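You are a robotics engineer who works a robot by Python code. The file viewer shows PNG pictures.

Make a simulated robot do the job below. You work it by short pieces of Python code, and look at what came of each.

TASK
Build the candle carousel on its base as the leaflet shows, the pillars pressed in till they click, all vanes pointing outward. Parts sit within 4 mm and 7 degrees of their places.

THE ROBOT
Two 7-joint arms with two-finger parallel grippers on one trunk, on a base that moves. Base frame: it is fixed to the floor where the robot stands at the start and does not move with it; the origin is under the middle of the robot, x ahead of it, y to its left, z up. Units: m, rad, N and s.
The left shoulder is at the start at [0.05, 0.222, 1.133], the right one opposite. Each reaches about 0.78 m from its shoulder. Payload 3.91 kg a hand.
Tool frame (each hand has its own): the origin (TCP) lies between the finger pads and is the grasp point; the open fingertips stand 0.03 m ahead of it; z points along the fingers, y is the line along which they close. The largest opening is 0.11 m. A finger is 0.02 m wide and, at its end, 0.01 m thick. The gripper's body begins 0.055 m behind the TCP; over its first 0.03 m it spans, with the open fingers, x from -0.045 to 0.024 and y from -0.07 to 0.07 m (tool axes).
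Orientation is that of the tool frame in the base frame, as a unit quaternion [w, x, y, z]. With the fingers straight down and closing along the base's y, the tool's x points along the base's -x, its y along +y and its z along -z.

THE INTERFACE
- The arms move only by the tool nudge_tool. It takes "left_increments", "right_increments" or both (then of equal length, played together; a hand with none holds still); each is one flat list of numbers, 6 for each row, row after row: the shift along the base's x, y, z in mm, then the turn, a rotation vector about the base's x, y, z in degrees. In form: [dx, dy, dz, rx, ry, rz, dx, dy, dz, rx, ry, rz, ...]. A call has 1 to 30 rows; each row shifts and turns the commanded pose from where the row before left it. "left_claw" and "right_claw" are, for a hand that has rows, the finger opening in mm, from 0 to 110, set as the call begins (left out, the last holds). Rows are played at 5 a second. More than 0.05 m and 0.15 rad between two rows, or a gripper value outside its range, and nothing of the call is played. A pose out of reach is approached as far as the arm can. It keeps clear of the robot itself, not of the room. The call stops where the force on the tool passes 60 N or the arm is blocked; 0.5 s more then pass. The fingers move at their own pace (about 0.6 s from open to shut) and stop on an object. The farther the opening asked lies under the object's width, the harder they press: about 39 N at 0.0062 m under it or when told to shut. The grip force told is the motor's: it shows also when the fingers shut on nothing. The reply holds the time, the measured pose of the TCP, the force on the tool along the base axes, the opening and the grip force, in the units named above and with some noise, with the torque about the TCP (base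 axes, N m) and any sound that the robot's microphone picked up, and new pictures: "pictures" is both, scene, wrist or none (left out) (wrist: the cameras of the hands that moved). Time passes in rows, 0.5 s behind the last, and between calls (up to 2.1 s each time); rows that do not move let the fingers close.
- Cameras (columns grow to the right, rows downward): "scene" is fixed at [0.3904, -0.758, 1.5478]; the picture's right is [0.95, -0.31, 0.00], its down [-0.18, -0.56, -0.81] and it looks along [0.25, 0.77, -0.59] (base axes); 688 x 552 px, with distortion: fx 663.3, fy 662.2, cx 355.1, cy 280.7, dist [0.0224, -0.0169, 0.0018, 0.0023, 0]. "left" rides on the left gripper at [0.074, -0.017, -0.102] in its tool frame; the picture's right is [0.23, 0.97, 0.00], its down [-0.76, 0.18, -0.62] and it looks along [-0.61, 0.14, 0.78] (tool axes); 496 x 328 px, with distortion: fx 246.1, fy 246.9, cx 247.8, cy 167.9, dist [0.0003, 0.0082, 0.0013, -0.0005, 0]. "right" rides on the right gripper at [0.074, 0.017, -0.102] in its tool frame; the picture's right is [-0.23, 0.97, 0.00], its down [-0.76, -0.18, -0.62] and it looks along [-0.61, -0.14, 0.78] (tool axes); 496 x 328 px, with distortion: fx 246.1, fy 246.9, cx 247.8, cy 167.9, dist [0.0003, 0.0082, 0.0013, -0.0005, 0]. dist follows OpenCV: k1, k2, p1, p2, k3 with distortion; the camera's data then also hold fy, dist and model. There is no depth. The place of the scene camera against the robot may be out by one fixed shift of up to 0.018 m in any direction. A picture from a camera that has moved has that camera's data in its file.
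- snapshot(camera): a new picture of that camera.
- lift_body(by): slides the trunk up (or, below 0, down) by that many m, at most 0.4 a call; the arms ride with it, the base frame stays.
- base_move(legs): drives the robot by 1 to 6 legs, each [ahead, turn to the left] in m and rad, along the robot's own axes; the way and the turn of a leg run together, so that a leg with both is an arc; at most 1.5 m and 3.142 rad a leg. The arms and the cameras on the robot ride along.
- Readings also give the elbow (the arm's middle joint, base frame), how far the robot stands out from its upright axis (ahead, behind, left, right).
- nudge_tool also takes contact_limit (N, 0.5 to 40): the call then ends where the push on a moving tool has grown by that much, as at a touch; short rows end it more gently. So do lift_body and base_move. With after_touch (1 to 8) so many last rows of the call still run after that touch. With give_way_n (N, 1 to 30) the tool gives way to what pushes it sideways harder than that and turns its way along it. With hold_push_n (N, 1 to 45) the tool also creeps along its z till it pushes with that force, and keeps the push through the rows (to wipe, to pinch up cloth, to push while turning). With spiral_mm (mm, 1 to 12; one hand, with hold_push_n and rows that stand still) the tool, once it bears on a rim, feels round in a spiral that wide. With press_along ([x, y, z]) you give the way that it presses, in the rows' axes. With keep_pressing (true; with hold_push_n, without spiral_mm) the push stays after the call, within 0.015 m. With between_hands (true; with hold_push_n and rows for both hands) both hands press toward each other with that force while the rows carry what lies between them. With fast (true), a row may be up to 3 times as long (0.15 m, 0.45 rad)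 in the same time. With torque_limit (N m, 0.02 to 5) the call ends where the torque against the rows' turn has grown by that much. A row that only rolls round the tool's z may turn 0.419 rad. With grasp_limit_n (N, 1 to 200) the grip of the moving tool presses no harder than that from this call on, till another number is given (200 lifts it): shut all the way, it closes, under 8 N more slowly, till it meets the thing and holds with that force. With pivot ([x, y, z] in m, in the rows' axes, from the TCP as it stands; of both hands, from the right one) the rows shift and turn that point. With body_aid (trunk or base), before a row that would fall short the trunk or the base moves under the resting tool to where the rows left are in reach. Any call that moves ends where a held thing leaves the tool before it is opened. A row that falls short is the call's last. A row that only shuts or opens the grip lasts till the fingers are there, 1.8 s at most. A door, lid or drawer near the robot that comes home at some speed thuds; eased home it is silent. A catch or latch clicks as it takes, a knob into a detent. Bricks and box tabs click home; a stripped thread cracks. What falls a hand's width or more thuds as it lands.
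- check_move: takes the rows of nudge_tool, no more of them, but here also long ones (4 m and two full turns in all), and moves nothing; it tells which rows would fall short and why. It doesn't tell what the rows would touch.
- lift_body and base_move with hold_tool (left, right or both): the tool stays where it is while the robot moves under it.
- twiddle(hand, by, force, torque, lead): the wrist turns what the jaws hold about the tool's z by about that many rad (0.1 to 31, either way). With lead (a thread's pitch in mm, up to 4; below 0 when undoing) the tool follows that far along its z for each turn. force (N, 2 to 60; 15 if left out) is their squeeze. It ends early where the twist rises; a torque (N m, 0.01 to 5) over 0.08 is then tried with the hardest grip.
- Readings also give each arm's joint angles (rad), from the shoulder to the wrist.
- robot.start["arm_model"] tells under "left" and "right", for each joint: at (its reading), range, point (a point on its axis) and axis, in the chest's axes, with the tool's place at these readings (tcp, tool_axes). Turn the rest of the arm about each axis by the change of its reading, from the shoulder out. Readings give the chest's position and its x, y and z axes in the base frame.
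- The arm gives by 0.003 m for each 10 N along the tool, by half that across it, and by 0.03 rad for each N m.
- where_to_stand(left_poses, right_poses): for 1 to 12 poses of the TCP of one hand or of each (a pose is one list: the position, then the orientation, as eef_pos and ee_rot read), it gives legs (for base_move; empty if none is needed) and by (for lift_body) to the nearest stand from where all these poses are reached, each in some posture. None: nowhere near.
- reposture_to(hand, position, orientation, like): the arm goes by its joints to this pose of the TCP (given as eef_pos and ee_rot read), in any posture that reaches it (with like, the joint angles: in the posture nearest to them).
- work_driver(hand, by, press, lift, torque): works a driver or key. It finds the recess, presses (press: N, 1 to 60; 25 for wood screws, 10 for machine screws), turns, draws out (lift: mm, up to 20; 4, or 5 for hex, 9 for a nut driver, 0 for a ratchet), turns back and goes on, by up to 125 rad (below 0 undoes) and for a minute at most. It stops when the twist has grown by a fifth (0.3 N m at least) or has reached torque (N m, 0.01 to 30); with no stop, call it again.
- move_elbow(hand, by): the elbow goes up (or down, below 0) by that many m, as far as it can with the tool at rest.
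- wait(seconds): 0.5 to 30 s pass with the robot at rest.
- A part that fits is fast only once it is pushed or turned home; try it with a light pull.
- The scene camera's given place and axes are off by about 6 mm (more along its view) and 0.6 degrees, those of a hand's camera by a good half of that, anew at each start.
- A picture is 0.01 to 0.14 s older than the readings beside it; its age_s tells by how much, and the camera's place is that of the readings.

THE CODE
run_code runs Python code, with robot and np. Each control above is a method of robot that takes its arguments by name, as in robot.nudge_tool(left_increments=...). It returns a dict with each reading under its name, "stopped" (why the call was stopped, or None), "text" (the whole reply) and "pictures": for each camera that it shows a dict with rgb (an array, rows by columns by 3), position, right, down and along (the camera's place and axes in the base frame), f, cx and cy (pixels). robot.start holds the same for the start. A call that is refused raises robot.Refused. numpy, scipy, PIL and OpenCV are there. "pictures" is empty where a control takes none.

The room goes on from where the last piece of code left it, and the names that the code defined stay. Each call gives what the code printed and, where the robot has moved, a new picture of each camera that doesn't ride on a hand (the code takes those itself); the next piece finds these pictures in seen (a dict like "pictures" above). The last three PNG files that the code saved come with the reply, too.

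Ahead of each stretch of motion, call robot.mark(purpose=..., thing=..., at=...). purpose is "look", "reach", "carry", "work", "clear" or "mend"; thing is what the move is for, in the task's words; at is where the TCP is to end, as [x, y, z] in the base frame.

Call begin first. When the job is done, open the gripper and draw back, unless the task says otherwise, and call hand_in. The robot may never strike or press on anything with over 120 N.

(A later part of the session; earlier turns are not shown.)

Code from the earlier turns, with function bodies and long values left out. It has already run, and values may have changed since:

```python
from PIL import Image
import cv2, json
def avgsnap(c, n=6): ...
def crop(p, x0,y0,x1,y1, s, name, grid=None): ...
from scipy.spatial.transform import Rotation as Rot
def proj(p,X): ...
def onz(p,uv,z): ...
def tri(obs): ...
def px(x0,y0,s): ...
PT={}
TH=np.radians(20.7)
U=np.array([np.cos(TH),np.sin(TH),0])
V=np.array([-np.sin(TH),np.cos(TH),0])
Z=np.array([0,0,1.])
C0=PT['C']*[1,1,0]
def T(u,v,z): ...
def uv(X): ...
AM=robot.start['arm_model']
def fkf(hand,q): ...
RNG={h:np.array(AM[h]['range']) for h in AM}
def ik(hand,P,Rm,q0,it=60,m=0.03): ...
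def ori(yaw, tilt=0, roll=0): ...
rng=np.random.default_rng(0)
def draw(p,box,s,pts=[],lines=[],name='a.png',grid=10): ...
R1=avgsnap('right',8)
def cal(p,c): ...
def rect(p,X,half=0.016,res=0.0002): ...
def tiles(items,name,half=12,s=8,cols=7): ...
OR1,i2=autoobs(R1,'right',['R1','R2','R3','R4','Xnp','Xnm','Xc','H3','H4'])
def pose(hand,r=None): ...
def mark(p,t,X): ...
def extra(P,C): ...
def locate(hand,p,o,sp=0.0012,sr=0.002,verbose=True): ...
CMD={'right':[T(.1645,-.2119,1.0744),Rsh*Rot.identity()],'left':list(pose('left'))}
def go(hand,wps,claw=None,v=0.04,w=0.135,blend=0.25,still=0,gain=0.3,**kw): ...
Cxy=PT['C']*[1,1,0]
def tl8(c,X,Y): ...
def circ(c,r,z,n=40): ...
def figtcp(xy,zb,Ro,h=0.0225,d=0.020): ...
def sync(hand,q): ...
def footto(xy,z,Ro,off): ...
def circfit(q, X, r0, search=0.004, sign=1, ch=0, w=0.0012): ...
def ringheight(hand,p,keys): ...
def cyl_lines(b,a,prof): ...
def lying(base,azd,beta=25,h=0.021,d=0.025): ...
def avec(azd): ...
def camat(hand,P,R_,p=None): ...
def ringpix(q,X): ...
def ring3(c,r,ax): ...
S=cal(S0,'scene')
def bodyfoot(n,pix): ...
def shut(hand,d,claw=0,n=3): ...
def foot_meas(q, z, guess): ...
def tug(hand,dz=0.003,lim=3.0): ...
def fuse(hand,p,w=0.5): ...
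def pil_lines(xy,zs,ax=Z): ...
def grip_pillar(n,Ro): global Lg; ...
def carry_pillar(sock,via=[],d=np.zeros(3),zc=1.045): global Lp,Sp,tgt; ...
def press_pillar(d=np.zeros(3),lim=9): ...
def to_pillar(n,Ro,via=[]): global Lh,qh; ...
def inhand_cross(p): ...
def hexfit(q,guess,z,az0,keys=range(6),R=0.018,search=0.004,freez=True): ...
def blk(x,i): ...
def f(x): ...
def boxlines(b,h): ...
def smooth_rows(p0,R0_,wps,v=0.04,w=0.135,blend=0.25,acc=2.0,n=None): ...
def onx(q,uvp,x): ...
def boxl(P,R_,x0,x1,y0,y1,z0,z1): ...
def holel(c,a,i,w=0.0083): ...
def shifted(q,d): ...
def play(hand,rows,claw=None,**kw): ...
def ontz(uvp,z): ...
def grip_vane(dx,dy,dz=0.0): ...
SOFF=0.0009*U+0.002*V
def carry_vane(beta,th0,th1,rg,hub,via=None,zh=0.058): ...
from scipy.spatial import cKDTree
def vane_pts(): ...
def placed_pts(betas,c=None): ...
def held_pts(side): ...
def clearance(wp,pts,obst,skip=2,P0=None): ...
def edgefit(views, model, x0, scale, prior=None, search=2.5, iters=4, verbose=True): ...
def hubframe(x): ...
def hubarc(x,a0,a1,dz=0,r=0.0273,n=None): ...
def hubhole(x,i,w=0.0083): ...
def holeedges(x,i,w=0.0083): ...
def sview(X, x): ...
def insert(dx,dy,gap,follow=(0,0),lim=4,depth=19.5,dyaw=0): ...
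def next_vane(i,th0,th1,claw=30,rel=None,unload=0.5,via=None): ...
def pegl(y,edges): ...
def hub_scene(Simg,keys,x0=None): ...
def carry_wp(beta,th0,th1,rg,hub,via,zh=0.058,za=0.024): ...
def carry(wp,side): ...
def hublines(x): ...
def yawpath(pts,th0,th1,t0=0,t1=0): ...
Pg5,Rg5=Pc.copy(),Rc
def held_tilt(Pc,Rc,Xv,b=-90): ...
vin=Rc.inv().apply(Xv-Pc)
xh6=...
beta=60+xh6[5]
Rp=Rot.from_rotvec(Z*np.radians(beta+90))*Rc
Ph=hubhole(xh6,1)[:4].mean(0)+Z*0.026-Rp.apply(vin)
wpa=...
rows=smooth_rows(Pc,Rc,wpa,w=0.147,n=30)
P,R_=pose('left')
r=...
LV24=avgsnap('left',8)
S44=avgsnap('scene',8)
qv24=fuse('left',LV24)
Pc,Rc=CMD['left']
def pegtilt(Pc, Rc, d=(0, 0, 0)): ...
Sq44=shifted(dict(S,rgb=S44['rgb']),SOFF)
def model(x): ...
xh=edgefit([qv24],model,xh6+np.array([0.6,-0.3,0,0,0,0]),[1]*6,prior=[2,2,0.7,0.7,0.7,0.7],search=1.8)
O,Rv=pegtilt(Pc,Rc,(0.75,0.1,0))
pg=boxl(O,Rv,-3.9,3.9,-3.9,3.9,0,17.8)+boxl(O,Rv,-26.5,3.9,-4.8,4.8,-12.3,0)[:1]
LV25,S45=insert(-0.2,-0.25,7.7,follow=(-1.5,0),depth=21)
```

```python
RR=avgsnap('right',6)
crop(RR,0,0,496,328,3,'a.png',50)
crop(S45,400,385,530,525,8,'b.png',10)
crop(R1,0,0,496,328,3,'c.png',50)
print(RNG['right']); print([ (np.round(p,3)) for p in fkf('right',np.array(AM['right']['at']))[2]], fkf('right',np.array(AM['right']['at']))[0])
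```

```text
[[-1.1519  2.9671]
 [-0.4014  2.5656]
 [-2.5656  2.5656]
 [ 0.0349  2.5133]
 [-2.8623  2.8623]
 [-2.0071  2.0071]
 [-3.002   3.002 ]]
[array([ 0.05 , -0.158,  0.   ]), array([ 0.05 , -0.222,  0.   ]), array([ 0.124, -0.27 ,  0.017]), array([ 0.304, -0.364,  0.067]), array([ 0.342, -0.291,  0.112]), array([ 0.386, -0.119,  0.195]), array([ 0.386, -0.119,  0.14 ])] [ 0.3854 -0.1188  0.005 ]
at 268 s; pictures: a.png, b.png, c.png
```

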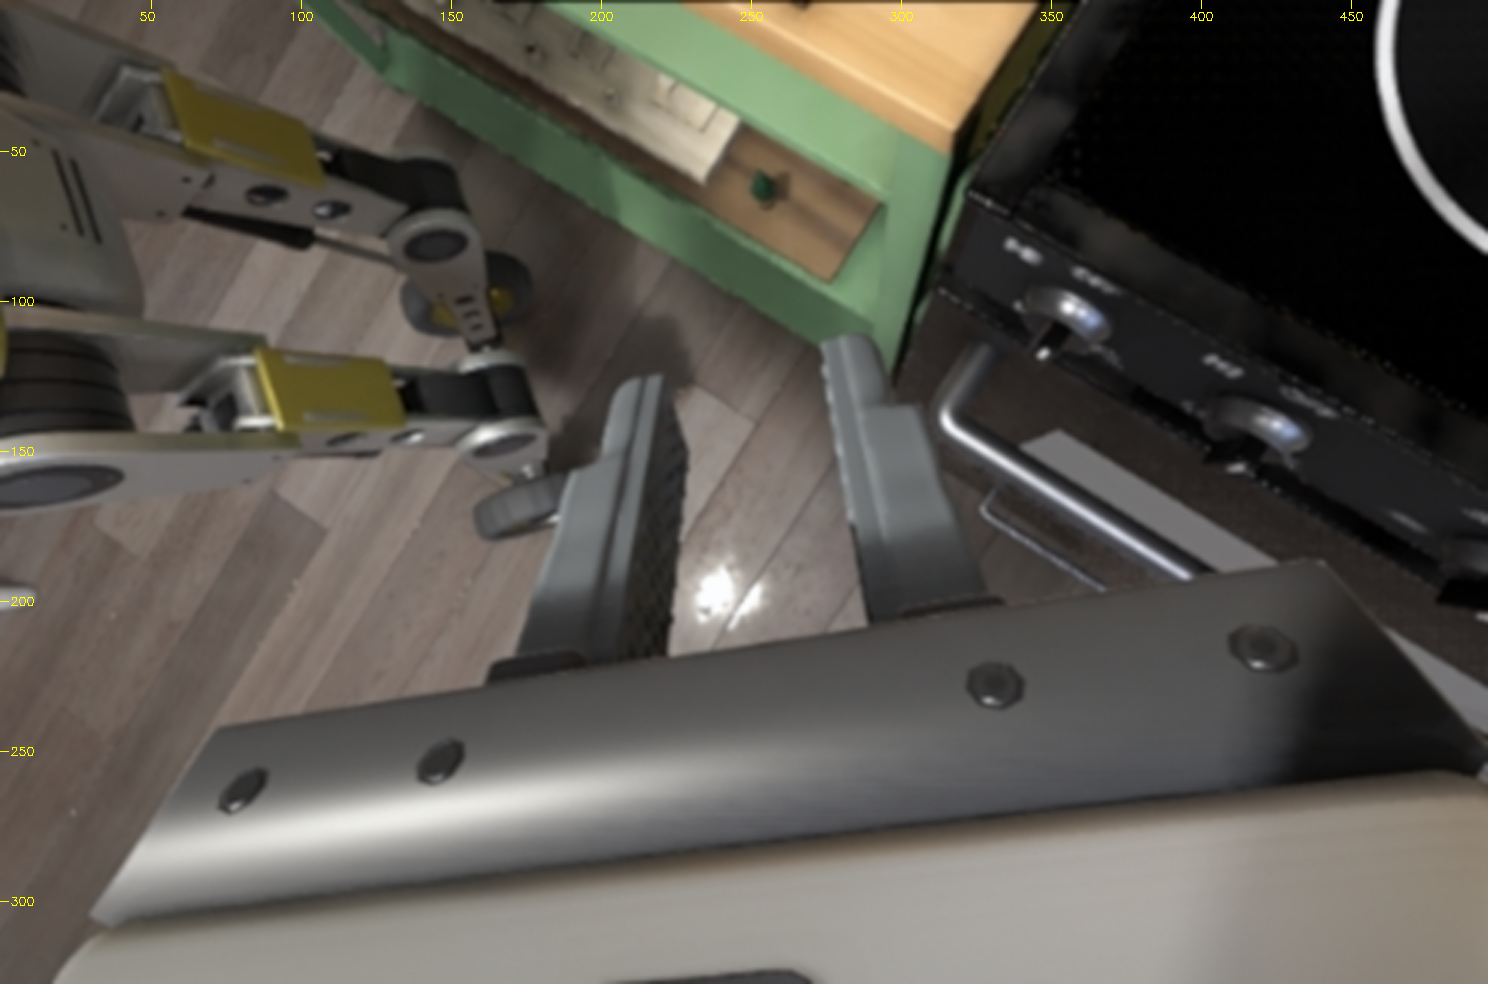

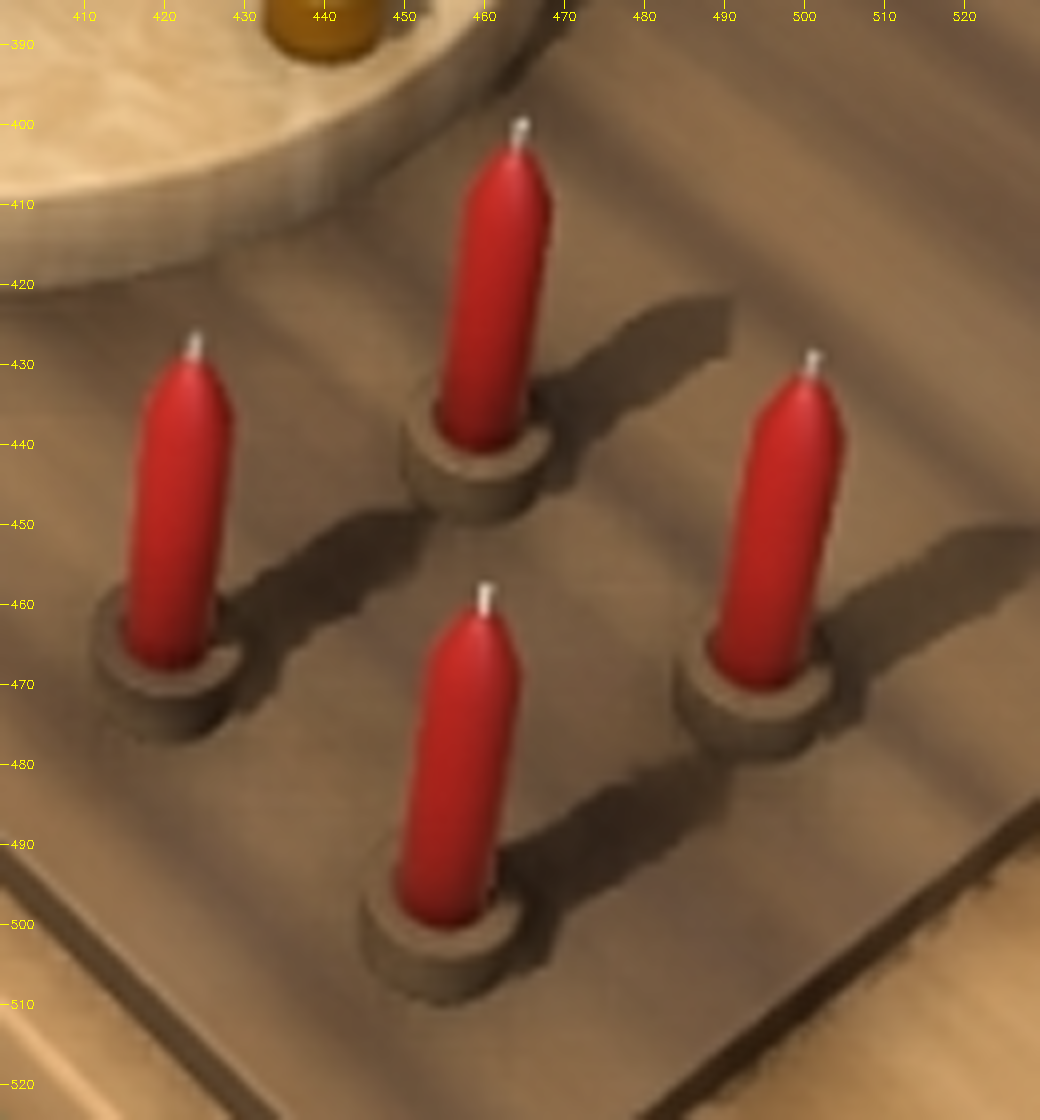

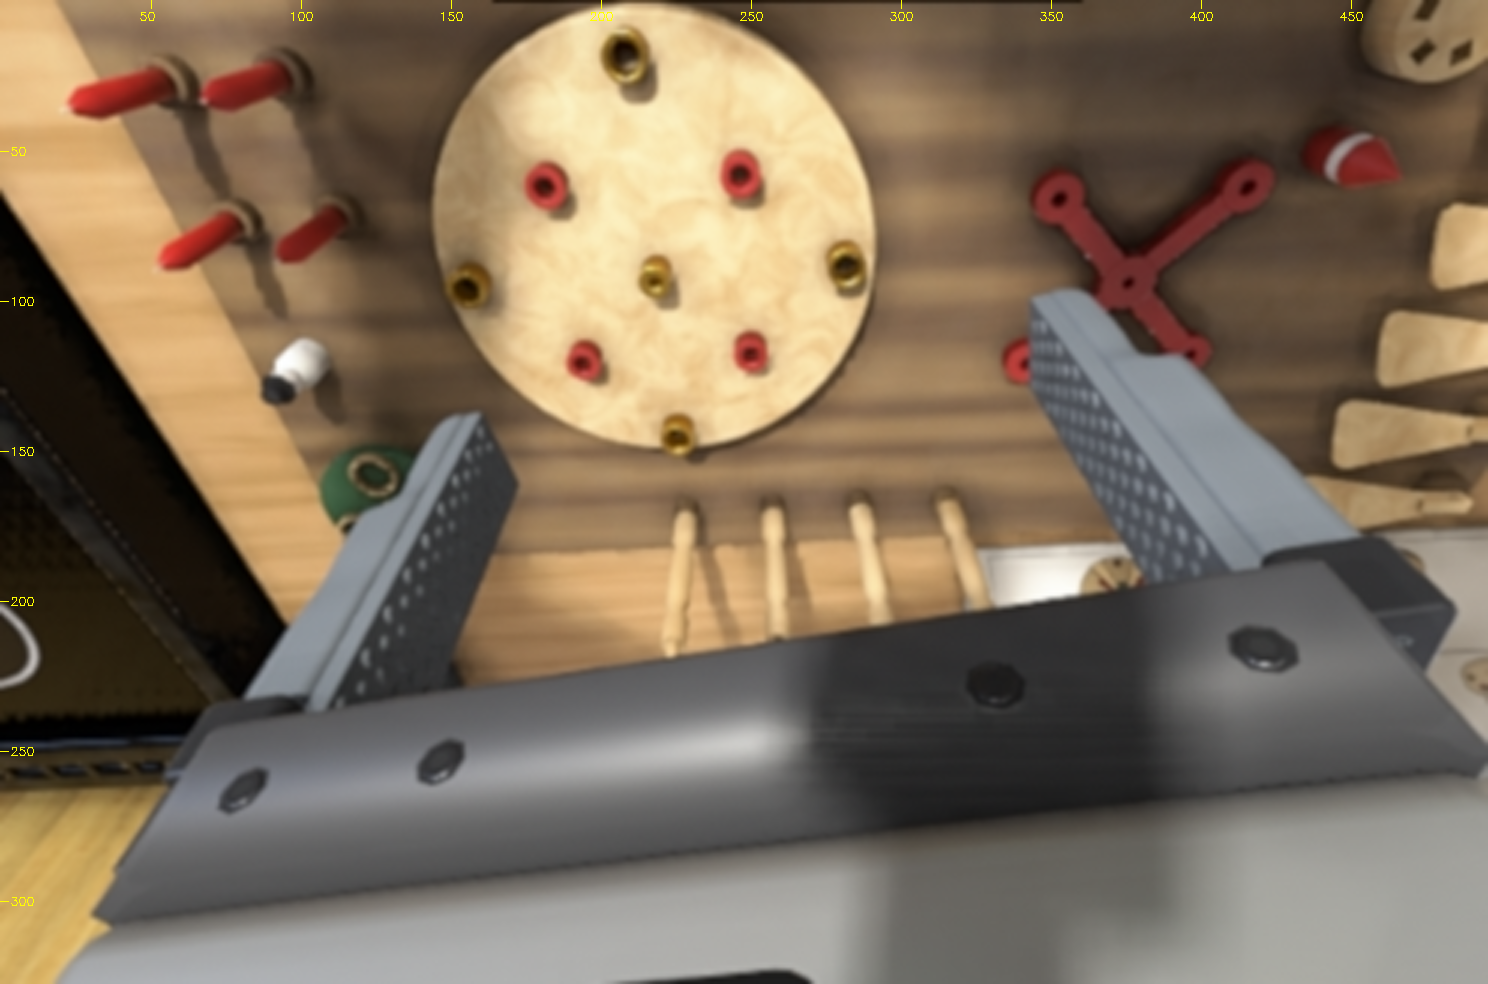

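```python
qR1=locate('right',R1,OR1,verbose=False)
fk_=px(400,385,8); fr=px(0,0,3)
wick=[(521,121),(196,335),(814,353),(487,585)]; wickR=[(274,262),(199,103),(157,270),(62,110)]
Sq45=dict(S,rgb=S45['rgb'])
KP=[]
for i in range(4):
    X,res=tri([(S,fk_(*wick[i])),(qR1,fr(*wickR[i]))]); print('K%d'%(i+1),np.round(uv(X)*1e3,1),res); KP.append(X)
def sil(q,c,r,z0,z1,n=10):
    d=c-q['position']; d[2]=0; d/=np.linalg.norm(d); s_=np.cross(Z,d)
    return [np.array([c*[1,1,0]+Z*z+sg*r*s_ for z in np.linspace(z0,z1,n)]) for sg in (-1,1)]
KC=[]
for i in range(4):
    m=lambda x:[(k,l) for k,q in enumerate([Sq45,qR1]) for l in sil(q,T(x[0]/1e3,x[1]/1e3,0),x[2]/1e3,0.888,0.922)]
    x=edgefit([Sq45,qR1],m,[*(uv(KP[i])[:2]*1e3),6],[1,1,1],search=2.5); print(np.round(x,1)); KC.append(T(x[0]/1e3,x[1]/1e3,0))
ln=[]
for c in KC: ln+=[circ(c,0.0105,0.8615),circ(c,0.0105,0.8755),circ(c,0.006,0.926)]+sil(Sq45,c,0.006,0.876,0.926)+[[c+Z*0.936,c+Z*0.942]]
draw(Sq45,(400,385,530,525),8,lines=ln,name='a.png')
qRR=cal(RR,'right')
print('table corner',uv(onz(qRR,fr(950,128),0.858)),'stove corner',[uv(onz(qRR,fr(975,195),z)) for z in (0.86,0.9,0.93)],'handle',[uv(onz(qRR,fr(945,420),z)) for z in (0.7,0.78)])
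print('box',[np.round(uv(onz(S,np.array(p_)/2,0.858)),3) for p_ in [(1307,722),(1376,765)]], 'wall',[np.round(uv(onz(S,np.array(p_)/2,0.858)),3) for p_ in [(970,430),(1330,632)]])
```

```text
K1 [ -30.  -182.2  940.6] [array([-0.,  0.]), array([-0.,  0.])]
K2 [ -99.8 -182.8  940.3] [array([ 0.3, -0.1]), array([ 0. , -0.3])]
K3 [ -28.9 -241.9  939.7] [array([ 0.2, -0.2]), array([ 0. , -0.2])]
K4 [ -99.5 -242.6  940.6] [array([ 0.2, -0.1]), array([ 0. , -0.2])]
rms px 0.16 n 43
[ -29.7 -182.2    6.5]
rms px 0.21 n 43
[ -99.5 -182.2    6.6]
rms px 0.22 n 43
[ -29.2 -242.1    6.6]
rms px 0.14 n 43
[ -99.  -242.1    6.5]
table corner [-0.1574 -0.3838  0.858 ] stove corner [array([-0.1797, -0.4122,  0.86  ]), array([-0.1972, -0.416 ,  0.9   ]), array([-0.2104, -0.4189,  0.93  ])] handle [array([-0.2504, -0.4656,  0.7   ]), array([-0.2641, -0.4628,  0.78  ])]
box [array([ 0.32 , -0.251,  0.858]), array([ 0.317, -0.308,  0.858])] wall [array([0.447, 0.208, 0.858]), array([ 0.434, -0.202,  0.858])]
at 268 s; pictures: a.png
```

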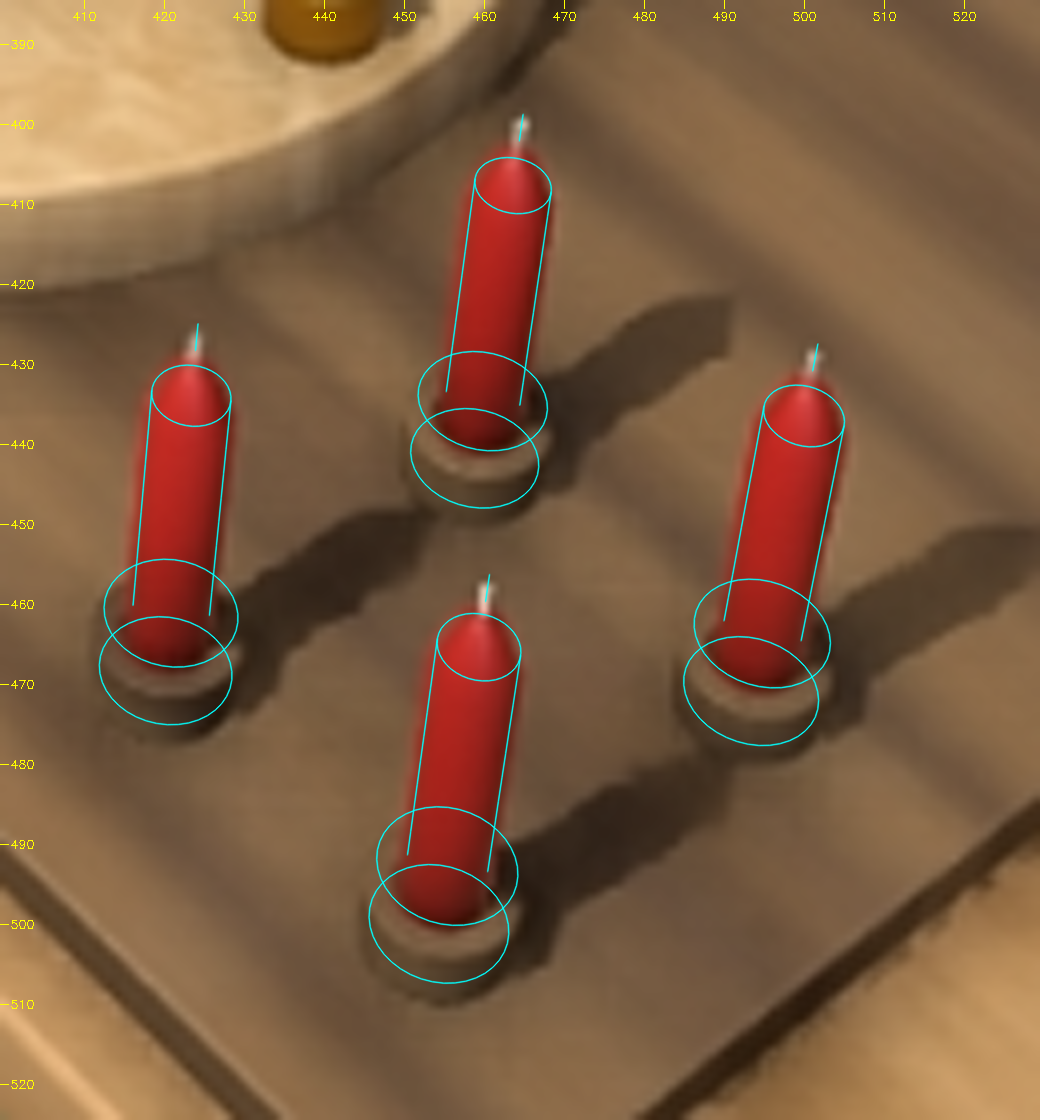

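```python
def boxpts(x0,x1,y0,y1,z0,z1,d=9):
    g=[np.linspace(a,b,max(2,int(np.ceil((b-a)/d))+1)) for a,b in ((x0,x1),(y0,y1),(z0,z1))]
    G=np.stack(np.meshgrid(*g,indexing='ij'),-1); m=np.zeros(G.shape[:3],bool); m[[0,-1]]=1; m[:,[0,-1]]=1; m[:,:,[0,-1]]=1
    return G[m]/1e3
def cylpts(r,z0,z1,d=10): return np.array([[r*np.cos(a),r*np.sin(a),z] for z in np.arange(z0,z1+0.1,d) for a in np.linspace(0,2*np.pi,max(8,int(2*np.pi*r/d)),endpoint=False)])/1e3
def handpts(hand,w=30):
    cy=17 if hand=='right' else -17
    return np.vstack([boxpts(-10,10,s_*w/2 if s_>0 else -w/2-10,w/2+10 if s_>0 else -w/2,5,30,7) for s_ in (1,-1)]+[boxpts(-10,10,w/2 if s_>0 else -w/2-15,w/2+15 if s_>0 else -w/2,-55,5) for s_ in (1,-1)]+
      [boxpts(-24,24,-60,60,-105,-55),boxpts(-45,-24,-17,17,-97,-55),cylpts(37,-190,-100),boxpts(56,92,cy-18,cy+18,-124,-86),boxpts(30,70,cy-12,cy+12,-150,-112)])
HPT={h:handpts(h) for h in ('left','right')}
def vcyl(c,r,z0,z1): return cylpts(r*1e3,z0*1e3,z1*1e3,6)+c*[1,1,0]
CUP={k:PT[k] for k in ('B1','B2','B3','B4')}
def obstacles(incups=(),standing=()):
    o=[np.array([Cxy*[1,1,0]+r*avec(a)+Z*z for r in np.arange(0.03,0.136,0.008) for a in np.arange(0,360,4) for z in (1.088,1.122)]),vcyl(Cxy,0.028,1.072,1.1)]
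    for k in ('R1','R2','R3','R4'):
        o+=[vcyl(PT[k],0.009,0.885,1.02),vcyl(PT[k],0.0135,1.018,1.038)]; o.append(np.array([Cxy*[1,1,0]*(1-s_)+PT[k]*[1,1,0]*s_+Z*z for s_ in np.linspace(0,1,12) for z in (1.019,1.031)]))
    o.append(vcyl(Cxy,0.052,0.912,0.925)); o.append(vcyl(Cxy,0.04,0.925,0.975))
    o.append(np.array([Cxy*[1,1,0]+r*avec(a)+Z*0.8845 for r in np.arange(0.06,0.126,0.008) for a in np.arange(0,360,4)]))
    for k in CUP: o.append(vcyl(CUP[k],0.01,0.886,0.900))
    for k in incups: o.append(vcyl(CUP[k],0.0065,0.9,0.965))
    for i in standing: o.append(vcyl(KC[i],0.0065,0.87,0.942))
    o.append(vcyl(T(0.164,-0.212,0),0.028,0.862,0.883))
    o.append(np.array([T(u_,v_,z_) for u_ in np.arange(0.315,0.44,0.015) for v_ in np.arange(-0.39,-0.24,0.015) for z_ in (0.87,0.9,0.93,0.96)]))
    return cKDTree(np.vstack(o))
def floorclear(X):
    d=X-C0; u_,v_,z_=d@U,d@V,d[:,2]
    t=np.hypot(np.maximum(-0.175-u_,0),np.maximum(z_-0.8615,0))
    st=np.sqrt(np.maximum(-0.28-u_,0)**2+np.maximum(v_+0.40,0)**2+np.maximum(z_-0.92,0)**2)
    return min(t.min(),st.min(),(0.43-u_).min())
def handclear(hand,P,Ro,tr):
    X=P+Ro.apply(HPT[hand]); return min(tr.query(X)[0].min(),floorclear(X))
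def gpose(foot,az,phi,roll,h=0.046,a=0.016):
    Ro=ori(az,phi,roll); return foot+Z*h-Ro.apply([0,0,a]),Ro
tr=obstacles()
for roll in (0,180):
    print('roll',roll)
    for phi in (35,45,55,65,75,85):
        row=[]
        for da in (0,20,35,50,65):
            cl_=[]
            for dz in (0,0.022):
                P,Ro=gpose(CUP['B3']*[1,1,0]+Z*(0.8845+dz),da,phi,roll); cl_.append(handclear('right',P,Ro,tr))
            row.append(int(min(cl_)*1e3))
        P,Ro=gpose(KC[3]+Z*0.8615,45,phi,roll)
        print(phi,row,'pick floor',int(floorclear(P+Ro.apply(HPT['right']))*1e3))
```

```text
roll 0
35 [16, 15, 11, 5, 2] pick floor 28
45 [16, 16, 16, 16, 4] pick floor 29
55 [17, 17, 17, 17, 12] pick floor 29
65 [18, 19, 18, 19, 18] pick floor 17
75 [21, 21, 21, 8, 6] pick floor 6
85 [22, 22, 15, 0, 0] pick floor 0
roll 180
35 [0, 1, 1, 1, 1] pick floor 28
45 [1, 1, 0, 1, 1] pick floor 29
55 [3, 1, 2, 1, 1] pick floor 29
65 [18, 19, 12, 7, 3] pick floor 31
75 [21, 21, 21, 21, 19] pick floor 8
85 [22, 22, 22, 22, 20] pick floor 0
at 268 s; pictures: none, as the robot has not moved
```

```python
def armpts(hand,stand,q):
    su,sv,psi,zc=stand; Rc_=Rot.from_rotvec(Z*(TH+np.radians(psi))).as_matrix(); c=T(su,sv,zc)
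    pts=fkf(hand,q)[2]@Rc_.T+c; return pts
def armclear(hand,stand,q,tr):
    p=armpts(hand,stand,q); segs=[(p[2],p[3],0.055),(p[3],p[4],0.05),(p[4],p[5],0.048)]; m=1; ms=1
    c=T(stand[0],stand[1],0)
    for k,(a,b,r_) in enumerate(segs):
        X=np.linspace(a,b,7); m=min(m,tr.query(X)[0].min()-r_,floorclear(X)-r_)
        if k>0: ms=min(ms,np.linalg.norm((X-c)[:,:2],axis=1).min()-r_-0.14)
    return m,ms
def sols(hand,stand,P,Ro,tr,n=8):
    su,sv,psi,zc=stand; Rc_=Rot.from_rotvec(Z*(TH+np.radians(psi))).as_matrix(); c=T(su,sv,zc); out=[]
    for j in range(n):
        q0=np.array(AM[hand]['at'])+(rng.normal(size=7)*0.6 if j else 0); q0[6]=rng.uniform(-2.5,2.5); q0[4]=rng.uniform(-2.5,2.5) if j%2 else q0[4]
        q0=np.clip(q0,RNG[hand][:,0]+.05,RNG[hand][:,1]-.05)
        q,e=ik(hand,Rc_.T@(P-c),Rc_.T@Ro.as_matrix(),q0,it=40)
        if e<1e-3: out.append((q,*armclear(hand,stand,q,tr)))
    return out
print(AM['right']['at'])
import time; t0=time.time()
tg_={'B4':[45,65,90],'B3':[-10,20,45],'B1':[-25,-40],'B2':[115,125]}
for psi in (-10,10,25,40):
    stand=(-0.475,0.102,psi,1.19); print('psi',psi)
    for phi in (50,):
        for k,azs_ in tg_.items():
            s_=''
            for az in azs_:
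                P,Ro=gpose(CUP[k]*[1,1,0]+Z*0.895,az,phi,0); so=sols('right',stand,P,Ro,tr,6); good=[x for x in so if x[1]>0.01 and x[2]>0]
                s_+=' | az %d h%d %d/%d'%(az,handclear('right',P,Ro,tr)*1e3,len(good),len(so))
            print('  ',k,s_)
        for i in (0,3):
            s_=''
            for az in (0,30,60,90,120):
                P,Ro=gpose(KC[i]+Z*0.8615,az,phi,0); so=sols('right',stand,P,Ro,tr,6); good=[x for x in so if x[1]>0.01 and x[2]>0]
                s_+=' | az %d %d/%d'%(az,len(good),len(so))
            print('   K%d'%(i+1),s_)
print(time.time()-t0)
```

```text
[1.80101, 0.55851, -1.19189, 1.77081, -1.25158, 2.00992, -1.81724]
psi -10
   B4  | az 45 h26 6/6 | az 65 h27 5/5 | az 90 h26 5/5
   B3  | az -10 h26 5/5 | az 20 h26 2/2 | az 45 h26 6/6
   B1  | az -25 h12 0/6 | az -40 h27 1/5
   B2  | az 115 h11 0/0 | az 125 h23 0/0
   K1  | az 0 3/3 | az 30 6/6 | az 60 4/4 | az 90 4/4 | az 120 4/4
   K4  | az 0 6/6 | az 30 4/4 | az 60 5/5 | az 90 3/3 | az 120 3/3
psi 10
   B4  | az 45 h26 3/3 | az 65 h27 3/3 | az 90 h26 2/2
   B3  | az -10 h26 0/0 | az 20 h26 0/0 | az 45 h26 0/0
   B1  | az -25 h12 0/5 | az -40 h27 3/5
   B2  | az 115 h11 0/3 | az 125 h23 0/0
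   K1  | az 0 0/0 | az 30 5/6 | az 60 6/6 | az 90 4/4 | az 120 3/3
   K4  | az 0 5/5 | az 30 6/6 | az 60 6/6 | az 90 3/3 | az 120 2/3
psi 25
   B4  | az 45 h26 5/5 | az 65 h27 6/6 | az 90 h26 4/4
   B3  | az -10 h26 0/0 | az 20 h26 0/0 | az 45 h26 0/0
   B1  | az -25 h12 1/4 | az -40 h27 2/4
   B2  | az 115 h11 3/3 | az 125 h23 0/3
   K1  | az 0 0/1 | az 30 3/4 | az 60 5/5 | az 90 6/6 | az 120 6/6
   K4  | az 0 1/2 | az 30 6/6 | az 60 6/6 | az 90 6/6 | az 120 4/4
psi 40
   B4  | az 45 h26 4/5 | az 65 h27 4/6 | az 90 h26 5/5
   B3  | az -10 h26 0/0 | az 20 h26 0/0 | az 45 h26 0/0
   B1  | az -25 h12 0/4 | az -40 h27 1/6
   B2  | az 115 h11 4/6 | az 125 h23 4/6
   K1  | az 0 1/1 | az 30 6/6 | az 60 6/6 | az 90 4/4 | az 120 4/4
   K4  | az 0 2/2 | az 30 6/6 | az 60 5/5 | az 90 4/4 | az 120 2/3
9.135637283325195
at 268 s; pictures: none, as the robot has not moved
```

```python
def rep_(hand,stand,name,P,Ro,tr,n=14):
    so=sols(hand,stand,P,Ro,tr,n); so.sort(key=lambda x:armpts(hand,stand,x[0])[3][2])
    print(name,'hand',int(handclear(hand,P,Ro,tr)*1e3),'n',len(so))
    last=None
    for q,m,ms in so:
        el=uv(armpts(hand,stand,q)[3])
        if last is None or abs(el[2]-last)>0.025: print('     el',np.round(el,2),'clr %d self %d'%(m*1e3,ms*1e3),np.round(q,2)); last=el[2]
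stand=(-0.475,0.102,-36,1.19)
for phi in (50,):
    for az in (-10,-35):
        rep_('left',stand,'K2 az%d'%az,*gpose(KC[1]+Z*0.8615,az,phi,0),obstacles((),(0,2,3)))
    rep_('left',stand,'K4 az-20',*gpose(KC[3]+Z*0.8615,-20,phi,0),obstacles((),(0,2)))
    for az in (-45,-70):
        rep_('left',stand,'B1 az%d'%az,*gpose(CUP['B1']*[1,1,0]+Z*0.895,az,phi,0),tr)
    rep_('left',stand,'B3 az-30',*gpose(CUP['B3']*[1,1,0]+Z*0.895,-30,phi,0),tr)
```

```text
K2 az-10 hand 25 n 14
     el [-0.18  0.11  0.96] clr 39 self 93 [ 0.62 -0.09 -1.1   1.6  -0.38 -1.89  1.36]
     el [-0.09  0.07  1.1 ] clr -46 self 146 [ 1.27  0.01 -1.76  1.6  -2.64  1.85 -1.08]
     el [-0.08  0.06  1.12] clr -52 self 147 [ 1.36 -0.02 -1.87  1.6  -2.52  1.79 -0.98]
     el [-0.09  0.05  1.16] clr -44 self 148 [ 1.49 -0.07 -2.    1.6  -2.37  1.7  -0.87]
     el [-0.1   0.04  1.19] clr -29 self 148 [ 1.59 -0.12 -2.1   1.6  -2.25  1.61 -0.8 ]
     el [-0.12  0.02  1.22] clr 0 self 148 [ 1.72 -0.2  -2.23  1.6  -2.11  1.49 -0.71]
     el [-0.14  0.01  1.25] clr 28 self 145 [ 1.83 -0.3  -2.35  1.6  -1.97  1.35 -0.64]
K2 az-35 hand 23 n 12
     el [-0.21  0.17  0.92] clr 11 self 76 [ 0.4   0.02 -0.92  1.86  2.78  1.55 -2.25]
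     el [-0.05  0.12  1.12] clr -49 self 125 [ 1.34  0.21 -1.86  1.86 -2.75  1.54 -1.27]
     el [-0.05  0.1   1.16] clr -45 self 125 [ 1.5   0.15 -2.02  1.86  0.5  -1.46  2.02]
     el [-0.07  0.07  1.21] clr -31 self 125 [ 1.69  0.03 -2.21  1.86 -2.5   1.34 -0.92]
     el [-0.12  0.03  1.28] clr 9 self 125 [ 1.94 -0.21 -2.46  1.86  0.8  -1.1   2.5 ]
K4 az-20 hand 29 n 8
     el [-0.1   0.04  1.13] clr -46 self 167 [ 1.38 -0.1  -1.88  1.43 -2.55  1.59 -1.15]
     el [-0.11  0.03  1.17] clr -34 self 168 [ 1.53 -0.16 -2.04  1.43 -2.37  1.49 -1.03]
     el [-0.13  0.01  1.21] clr 0 self 165 [ 1.68 -0.25 -2.22  1.43 -2.18  1.35 -0.91]
     el [-0.16 -0.    1.24] clr 36 self 143 [ 1.82 -0.37 -2.39  1.43 -2.01  1.19 -0.81]
B1 az-45 hand 27 n 3
     el [-0.14  0.5   1.13] clr 64 self 195 [-0.56  1.37  0.06  2.47 -2.83  0.83 -2.06]
     el [-0.12  0.48  1.18] clr 64 self 195 [ 0.73  1.58 -1.31  2.47  0.18 -0.78  1.36]
     el [-0.07  0.4   1.29] clr 64 self 195 [-0.67  2.08 -0.11  2.47 -0.2  -0.79  2.1 ]
B1 az-70 hand 27 n 8
     el [-0.22  0.48  1.03] clr 79 self 251 [-0.48  0.91  0.34  2.29 -1.95  0.93  2.88]
     el [-0.15  0.5   1.18] clr 79 self 261 [ 1.65  1.7  -2.13  2.29 -2.05  0.35 -2.97]
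     el [-0.12  0.02  1.22] clr -12 self 171 [ 1.73 -0.34  2.2   2.29  2.3   1.81  0.5 ]
     el [-0.1   0.46  1.27] clr 79 self 262 [-0.26  1.88 -0.43  2.29  2.83  0.14 -1.38]
B3 az-30 hand 26 n 0
at 268 s; pictures: none, as the robot has not moved
```

```python
def swivel(hand,stand,P,Ro,tr,q0=None):
    su,sv,psi,zc=stand; Rc_=Rot.from_rotvec(Z*(TH+np.radians(psi))).as_matrix(); c=T(su,sv,zc); Pt=Rc_.T@(P-c); Rm=Rc_.T@Ro.as_matrix()
    so=[s_ for s_ in sols(hand,stand,P,Ro,tr,10) if s_[0][5]>0] if q0 is None else [(ik(hand,Pt,Rm,q0)[0],)]
    if not so: return []
    q1=min(so,key=lambda s_:np.linalg.norm((s_[0]-np.array(AM[hand]['at']))[:5]))[0]; out=[q1]
    for sg in (1,-1):
        q=q1.copy(); prev=None
        for k in range(25):
            p,R_,pts,axs=fkf(hand,q); J=np.r_[np.cross(axs,p-pts).T,axs.T]; n_=np.linalg.svd(J)[2][-1]
            if prev is None: n_=n_*np.sign(n_[np.argmax(np.abs(n_))])*sg
            elif n_@prev<0: n_=-n_
            prev=n_; qn=q+0.2*n_
            if (qn<RNG[hand][:,0]+.02).any() or (qn>RNG[hand][:,1]-.02).any(): break
            q,e=ik(hand,Pt,Rm,qn,it=8)
            if e>1e-3: break
            out=out+[q] if sg>0 else [q]+out
    return [(q,uv(armpts(hand,stand,q)[3]),*armclear(hand,stand,q,tr)) for q in out]
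for stand in [(-0.475,0.102,-10,1.19),(-0.475,0.102,5,1.19),(-0.475,0.102,20,1.19),(-0.555,0.16,0,1.19),(-0.555,0.16,15,1.19)]:
    print(stand)
    for phi,az in [(50,-30),(50,-42),(60,-30),(60,-45)]:
        P,Ro=gpose(CUP['B1']*[1,1,0]+Z*0.895,az,phi,0); sw=swivel('right',stand,P,Ro,tr)
        print('  ',phi,az,'h%d'%(handclear('right',P,Ro,tr)*1e3),' '.join('%.2f:%d/%d'%(e[2],m*1e3,ms*1e3) for q,e,m,ms in sw[::3]), np.round(sw[len(sw)//2][0],2) if sw else '')
```

```text
(-0.475, 0.102, -10, 1.19)
   50 -30 h18 1.09:-23/142 1.16:-32/148 1.23:-5/142 [ 1.49 -0.23 -1.89  1.44 -2.37  1.7  -1.04]
   50 -42 h27 1.08:-19/136 1.14:-34/148 [ 1.41 -0.32 -1.82  1.25 -2.38  1.83 -1.  ]
   60 -30 h27 1.11:-21/132 1.17:-23/135 [ 1.46 -0.29 -1.97  1.42 -2.51  1.79 -0.97]
   60 -45 h28 1.10:-17/128 [ 1.25 -0.37 -1.76  1.15 -2.7   1.98 -1.07]
(-0.475, 0.102, 5, 1.19)
   50 -30 h18 1.11:-45/160 1.18:-44/162 1.25:-10/161 1.31:20/131 [ 1.74 -0.05 -2.14  1.68 -2.08  1.62 -0.71]
   50 -42 h27 1.14:-46/179 1.21:-25/179 1.27:11/153 [ 1.77 -0.15 -2.19  1.52 -1.88  1.63 -0.63]
   60 -30 h27 1.14:-45/147 1.21:-31/148 1.27:10/144 [ 1.67 -0.1  -2.16  1.66 -2.22  1.77 -0.66]
   60 -45 h28 1.16:-44/173 1.22:-8/163 [ 1.66 -0.22 -2.18  1.42 -1.99  1.83 -0.6 ]
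(-0.475, 0.102, 20, 1.19)
   50 -30 h18 1.32:13/163 1.25:-20/163 1.18:-43/163 [ 1.75  0.26 -2.17  1.92 -2.08  1.73 -0.54]
   50 -42 h27 1.30:16/185 1.24:-18/188 [ 1.79  0.16 -2.22  1.78 -1.87  1.72 -0.44]
   60 -30 h27 1.19:-40/148 1.26:-7/148 [ 1.79  0.09 -2.32  1.89 -2.06  1.76 -0.41]
   60 -45 h28 1.20:-38/186 1.26:6/185 [ 1.79  0.   -2.33  1.68 -1.81  1.78 -0.36]
(-0.555, 0.16, 0, 1.19)
   50 -30 h18 1.28:26/175 1.22:2/215 1.15:-9/220 1.08:1/212 [ 1.54  0.11 -1.93  1.48 -2.38  1.57 -1.09]
   50 -42 h27 1.09:0/204 1.15:-11/214 1.21:5/202 1.26:31/166 [ 1.6  -0.02 -2.03  1.3  -2.17  1.6  -0.96]
   60 -30 h27 1.25:31/176 1.20:4/206 1.13:1/205 [ 1.55  0.05 -2.04  1.48 -2.48  1.63 -0.98]
   60 -45 h28 1.09:7/194 1.15:0/198 1.21:19/180 [ 1.53 -0.1  -2.05  1.22 -2.3   1.73 -0.91]
(-0.555, 0.16, 15, 1.19)
   50 -30 h18 1.29:11/230 1.22:-18/233 1.15:-42/233 1.08:-26/230 [ 1.54  0.47 -1.93  1.76 -2.4   1.7  -0.96]
   50 -42 h27 1.28:19/221 1.22:-14/247 1.15:-44/248 [ 1.63  0.34 -2.04  1.61 -2.18  1.72 -0.8 ]
   60 -30 h27 1.26:7/216 1.19:-26/217 1.13:-33/216 [ 1.53  0.4  -2.02  1.75 -2.52  1.8  -0.87]
   60 -45 h28 1.26:25/212 1.20:-15/240 1.14:-38/240 [ 1.65  0.21 -2.18  1.54 -2.17  1.78 -0.68]
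at 268 s; pictures: none, as the robot has not moved
```

```python
trK=obstacles((),(0,2,3))
for psi in (-20,-10,0,10):
    stand=(-0.475,0.102,psi,1.19); print(stand)
    for phi,az in [(50,0),(50,-20),(50,-40),(60,-20)]:
        P,Ro=gpose(KC[1]+Z*0.8615,az,phi,0); sw=swivel('left',stand,P,Ro,trK)
        print('  K2',phi,az,'h%d'%(handclear('left',P,Ro,trK)*1e3),' '.join('%.2f:%d/%d'%(e[2],m*1e3,ms*1e3) for q,e,m,ms in sw[::3]), np.round(sw[len(sw)//2][0],2) if sw else '')
    for phi,az in [(50,-45),(50,-65)]:
        P,Ro=gpose(CUP['B1']*[1,1,0]+Z*0.895,az,phi,0); sw=swivel('left',stand,P,Ro,tr)
        print('  B1',phi,az,'h%d'%(handclear('left',P,Ro,tr)*1e3),' '.join('%.2f:%d/%d'%(e[2],m*1e3,ms*1e3) for q,e,m,ms in sw[::4]), np.round(sw[len(sw)//2][0],2) if sw else '')
```

```text
(-0.475, 0.102, -20, 1.19)
  K2 50 0 h24 1.07:10/112 1.07:10/112 1.07:10/112 1.07:10/112 1.07:10/112 1.07:10/112 1.07:10/112 1.07:10/112 1.07:10/112 [ 1.11 -0.37 -1.65  1.19 -2.83  1.81 -1.27]
  K2 50 -20 h24 1.08:-9/121 1.15:-28/127 [ 1.47 -0.27 -1.99  1.48 -2.49  1.47 -1.13]
  K2 50 -40 h23 1.08:-13/123 1.16:-39/125 1.24:-7/124 [ 1.6  -0.15 -2.11  1.66 -2.57  1.16 -1.2 ]
  K2 60 -20 h25 1.12:-18/110 [ 1.44 -0.32 -2.08  1.48 -2.65  1.56 -1.02]
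  B1 50 -45 h27 1.18:64/195 1.12:64/195 1.06:64/195 0.98:64/194 [ 0.69  1.09 -1.07  2.28 -2.66  0.92 -2.28]
  B1 50 -65 h26 1.24:77/248 1.20:77/248 1.15:77/248 1.11:77/248 [ 1.39  1.21 -1.81  2.15 -2.22  0.43 -2.68]
(-0.475, 0.102, -10, 1.19)
  K2 50 0 h24  
  K2 50 -20 h24 1.08:10/106 [ 1.19 -0.37 -1.77  1.33 -2.78  1.5  -1.46]
  K2 50 -40 h23 1.08:10/114 1.16:-12/119 [ 1.39 -0.24 -1.92  1.52 -2.67  1.16 -1.5 ]
  K2 60 -20 h25 0.96:81/19 [ 0.64 -0.35 -1.4   1.34  2.71  1.46 -1.85]
  B1 50 -45 h27 1.22:64/195 1.14:64/195 1.07:64/195 0.98:64/193 [ 1.01  0.88 -1.36  2.14 -2.59  0.88 -2.31]
  B1 50 -65 h26 1.24:77/248 1.21:77/248 1.15:77/248 [ 1.65  0.89 -2.09  2.   -2.18  0.3  -2.59]
(-0.475, 0.102, 0, 1.19)
  K2 50 0 h24  
  K2 50 -20 h24  
  K2 50 -40 h23 1.07:31/98 [ 1.24 -0.37 -1.82  1.38 -2.73  1.11 -1.73]
  K2 60 -20 h25  
  B1 50 -45 h27 1.24:64/195 1.16:64/195 1.07:64/195 0.98:64/188 [ 1.15  0.66 -1.49  1.98 -2.51  0.82 -2.37]
  B1 50 -65 h26 1.25:77/248 1.24:77/248 1.19:77/248 [ 1.79  0.54 -2.26  1.84 -2.07  0.12 -2.54]
(-0.475, 0.102, 10, 1.19)
  K2 50 0 h24  
  K2 50 -20 h24  
  K2 50 -40 h23  
  K2 60 -20 h25  
  B1 50 -45 h27 1.25:64/195 1.18:64/195 1.08:64/195 0.99:64/180 [ 1.37  0.42 -1.73  1.82 -2.42  0.66 -2.32]
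  B1 50 -65 h26 1.20:77/244 1.24:77/243 1.25:77/241 1.26:77/241 1.27:77/236 [ 1.83  0.24 -2.32  1.66  0.05  0.06  1.72]
at 268 s; pictures: none, as the robot has not moved
```

```python
res_=[]
t0=time.time()
for su in (-0.475,-0.55,-0.62):
  for sv in (0.16,0.24,0.32):
    for psi in (-30,-15,0):
        stand=(su,sv,psi,1.19); s_=''
        for phi,az in [(50,-32),(55,-42)]:
            P,Ro=gpose(CUP['B1']*[1,1,0]+Z*0.895,az,phi,0); sw=swivel('right',stand,P,Ro,tr)
            s_+='  | %d %d: '%(phi,az)+('n%d min %d q2 %.2f q4 %.2f q6 %.2f'%(len(sw),min(x[2] for x in sw)*1e3,max(x[0][1] for x in sw),sw[0][0][3],min(abs(x[0][5]) for x in sw)) if sw else '-')
        print(stand[:3],s_)
print(time.time()-t0)
```

```text
(-0.475, 0.16, -30)   | 50 -32: -  | 55 -42: -
(-0.475, 0.16, -15)   | 50 -32: n8 min -22 q2 -0.10 q4 1.52 q6 1.35  | 55 -42: n6 min -21 q2 -0.21 q4 1.37 q6 1.64
(-0.475, 0.16, 0)   | 50 -32: n11 min -46 q2 0.19 q4 1.76 q6 1.15  | 55 -42: n8 min -45 q2 0.05 q4 1.62 q6 1.31
(-0.475, 0.24, -30)   | 50 -32: n7 min 16 q2 -0.14 q4 1.48 q6 1.26  | 55 -42: n5 min 22 q2 -0.25 q4 1.35 q6 1.51
(-0.475, 0.24, -15)   | 50 -32: n11 min -13 q2 0.16 q4 1.72 q6 1.06  | 55 -42: n9 min -17 q2 0.05 q4 1.60 q6 1.30
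(-0.475, 0.24, 0)   | 50 -32: n10 min -42 q2 0.46 q4 1.96 q6 1.28  | 55 -42: n8 min -47 q2 0.33 q4 1.85 q6 1.39
(-0.475, 0.32, -30)   | 50 -32: n10 min 29 q2 0.09 q4 1.60 q6 0.94  | 55 -42: n8 min 33 q2 -0.01 q4 1.50 q6 1.22
(-0.475, 0.32, -15)   | 50 -32: n10 min 3 q2 0.41 q4 1.85 q6 1.12  | 55 -42: n10 min -1 q2 0.30 q4 1.76 q6 1.20
(-0.475, 0.32, 0)   | 50 -32: n9 min -22 q2 0.74 q4 2.09 q6 1.36  | 55 -42: n9 min -34 q2 0.63 q4 2.00 q6 1.46
(-0.55, 0.16, -30)   | 50 -32: -  | 55 -42: -
(-0.55, 0.16, -15)   | 50 -32: n7 min 19 q2 -0.21 q4 1.16 q6 1.27  | 55 -42: n4 min 32 q2 -0.33 q4 0.96 q6 1.58
(-0.55, 0.16, 0)   | 50 -32: n11 min -12 q2 0.15 q4 1.47 q6 1.11  | 55 -42: n10 min -10 q2 0.04 q4 1.32 q6 1.31
(-0.55, 0.24, -30)   | 50 -32: n5 min 43 q2 -0.31 q4 1.04 q6 1.22  | 55 -42: -
(-0.55, 0.24, -15)   | 50 -32: n10 min 22 q2 0.05 q4 1.38 q6 0.96  | 55 -42: n9 min 31 q2 -0.06 q4 1.24 q6 1.22
(-0.55, 0.24, 0)   | 50 -32: n10 min -4 q2 0.40 q4 1.67 q6 1.18  | 55 -42: n9 min -6 q2 0.30 q4 1.55 q6 1.31
(-0.55, 0.32, -30)   | 50 -32: n9 min 47 q2 -0.09 q4 1.19 q6 0.85  | 55 -42: n6 min 62 q2 -0.20 q4 1.06 q6 1.17
(-0.55, 0.32, -15)   | 50 -32: n10 min 32 q2 0.28 q4 1.51 q6 0.99  | 55 -42: n9 min 39 q2 0.17 q4 1.40 q6 1.15
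(-0.55, 0.32, 0)   | 50 -32: n10 min 11 q2 0.65 q4 1.79 q6 1.18  | 55 -42: n9 min 10 q2 0.54 q4 1.70 q6 1.32
(-0.62, 0.16, -30)   | 50 -32: -  | 55 -42: -
(-0.62, 0.16, -15)   | 50 -32: -  | 55 -42: -
(-0.62, 0.16, 0)   | 50 -32: n10 min 25 q2 0.04 q4 1.11 q6 1.09  | 55 -42: n9 min 38 q2 -0.09 q4 0.91 q6 1.28
(-0.62, 0.24, -30)   | 50 -32: -  | 55 -42: -
(-0.62, 0.24, -15)   | 50 -32: n9 min 46 q2 -0.13 q4 0.93 q6 0.98  | 55 -42: n6 min 64 q2 -0.27 q4 0.72 q6 1.23
(-0.62, 0.24, 0)   | 50 -32: n9 min 28 q2 0.30 q4 1.33 q6 1.09  | 55 -42: n9 min 37 q2 0.18 q4 1.19 q6 1.19
(-0.62, 0.32, -30)   | 50 -32: -  | 55 -42: -
(-0.62, 0.32, -15)   | 50 -32: n10 min 48 q2 0.10 q4 1.10 q6 0.85  | 55 -42: n8 min 65 q2 -0.02 q4 0.96 q6 1.04
(-0.62, 0.32, 0)   | 50 -32: n9 min 36 q2 0.52 q4 1.46 q6 1.04  | 55 -42: n8 min 45 q2 0.41 q4 1.35 q6 1.22
10.846333026885986
at 268 s; pictures: none, as the robot has not moved
```

```python
cands=[]
for name,val in list(globals().items()):
    if isinstance(val,dict) and 'rgb' in val and 'position' in val and val['rgb'].shape[1]==496 and (name[0] in 'LR') and name[1:].replace('V','').replace('b','').isdigit():
        hand='left' if name[0]=='L' else 'right'; q=cal(val,hand)
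        for k in CUP:
            d=(CUP[k]-q['position'])@q['along']; a=proj(q,CUP[k])
            if d>0 and 15<a[0]<480 and 15<a[1]<185: cands.append((d,name,k,q,a))
cands.sort(key=lambda c:c[0]); print([(round(c[0],3),c[1],c[2]) for c in cands[:16]])
tiles([(c[1]+c[2],c[3],c[4],[]) for c in cands[:12]],'a.png',half=26,s=6,cols=4)
```

```text
[(np.float64(0.165), 'L14', 'B1'), (np.float64(0.169), 'R13', 'B2'), (np.float64(0.173), 'L13', 'B1'), (np.float64(0.173), 'R12', 'B2'), (np.float64(0.173), 'R12b', 'B2'), (np.float64(0.174), 'R11', 'B2'), (np.float64(0.176), 'L9', 'B2'), (np.float64(0.178), 'R10', 'B2'), (np.float64(0.185), 'L8', 'B2'), (np.float64(0.197), 'L14', 'B4'), (np.float64(0.199), 'R13', 'B3'), (np.float64(0.202), 'L18', 'B1'), (np.float64(0.204), 'R12', 'B3'), (np.float64(0.204), 'R12b', 'B3'), (np.float64(0.204), 'R11', 'B3'), (np.float64(0.204), 'L13', 'B4')]
at 268 s; pictures: a.png
```

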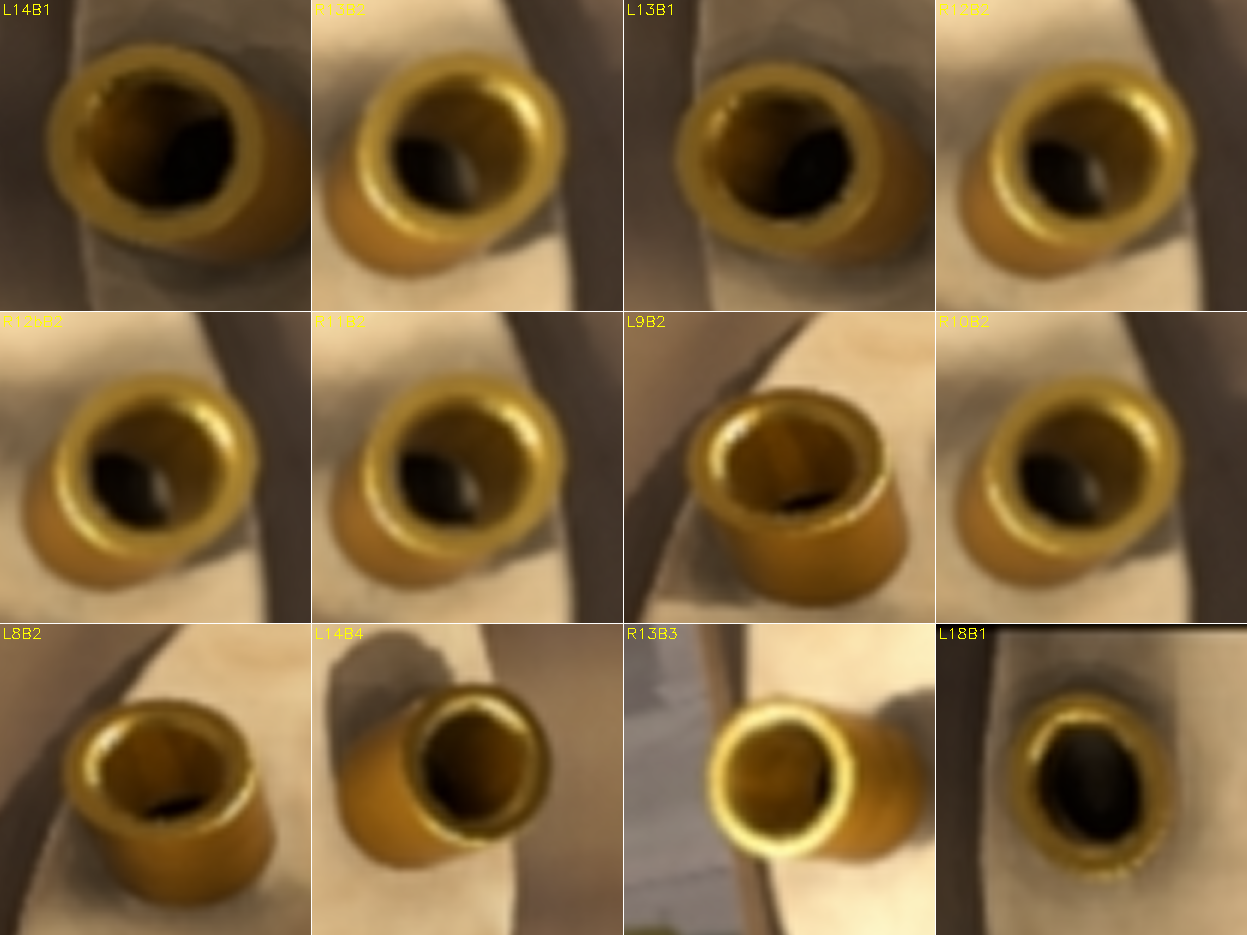

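```python
ims=[]
for c in [cands[i] for i in (0,1,6,8)]:
    im,P_=rect(c[3],CUP[c[2]],0.014,0.00005); im=np.clip(im,0,255).astype(np.uint8).copy(); n=im.shape[0]//2
    for k in range(-13,14): cv2.line(im,(n+k*20,n-(8 if k%5==0 else 3)),(n+k*20,n+(8 if k%5==0 else 3)),(0,255,255),1); cv2.line(im,(n-(8 if k%5==0 else 3),n+k*20),(n+(8 if k%5==0 else 3),n+k*20),(0,255,255),1)
    ims.append(im)
Image.fromarray(np.vstack([np.hstack(ims[:2]),np.hstack(ims[2:])])).save('a.png')
```

```text
at 268 s; pictures: a.png
```

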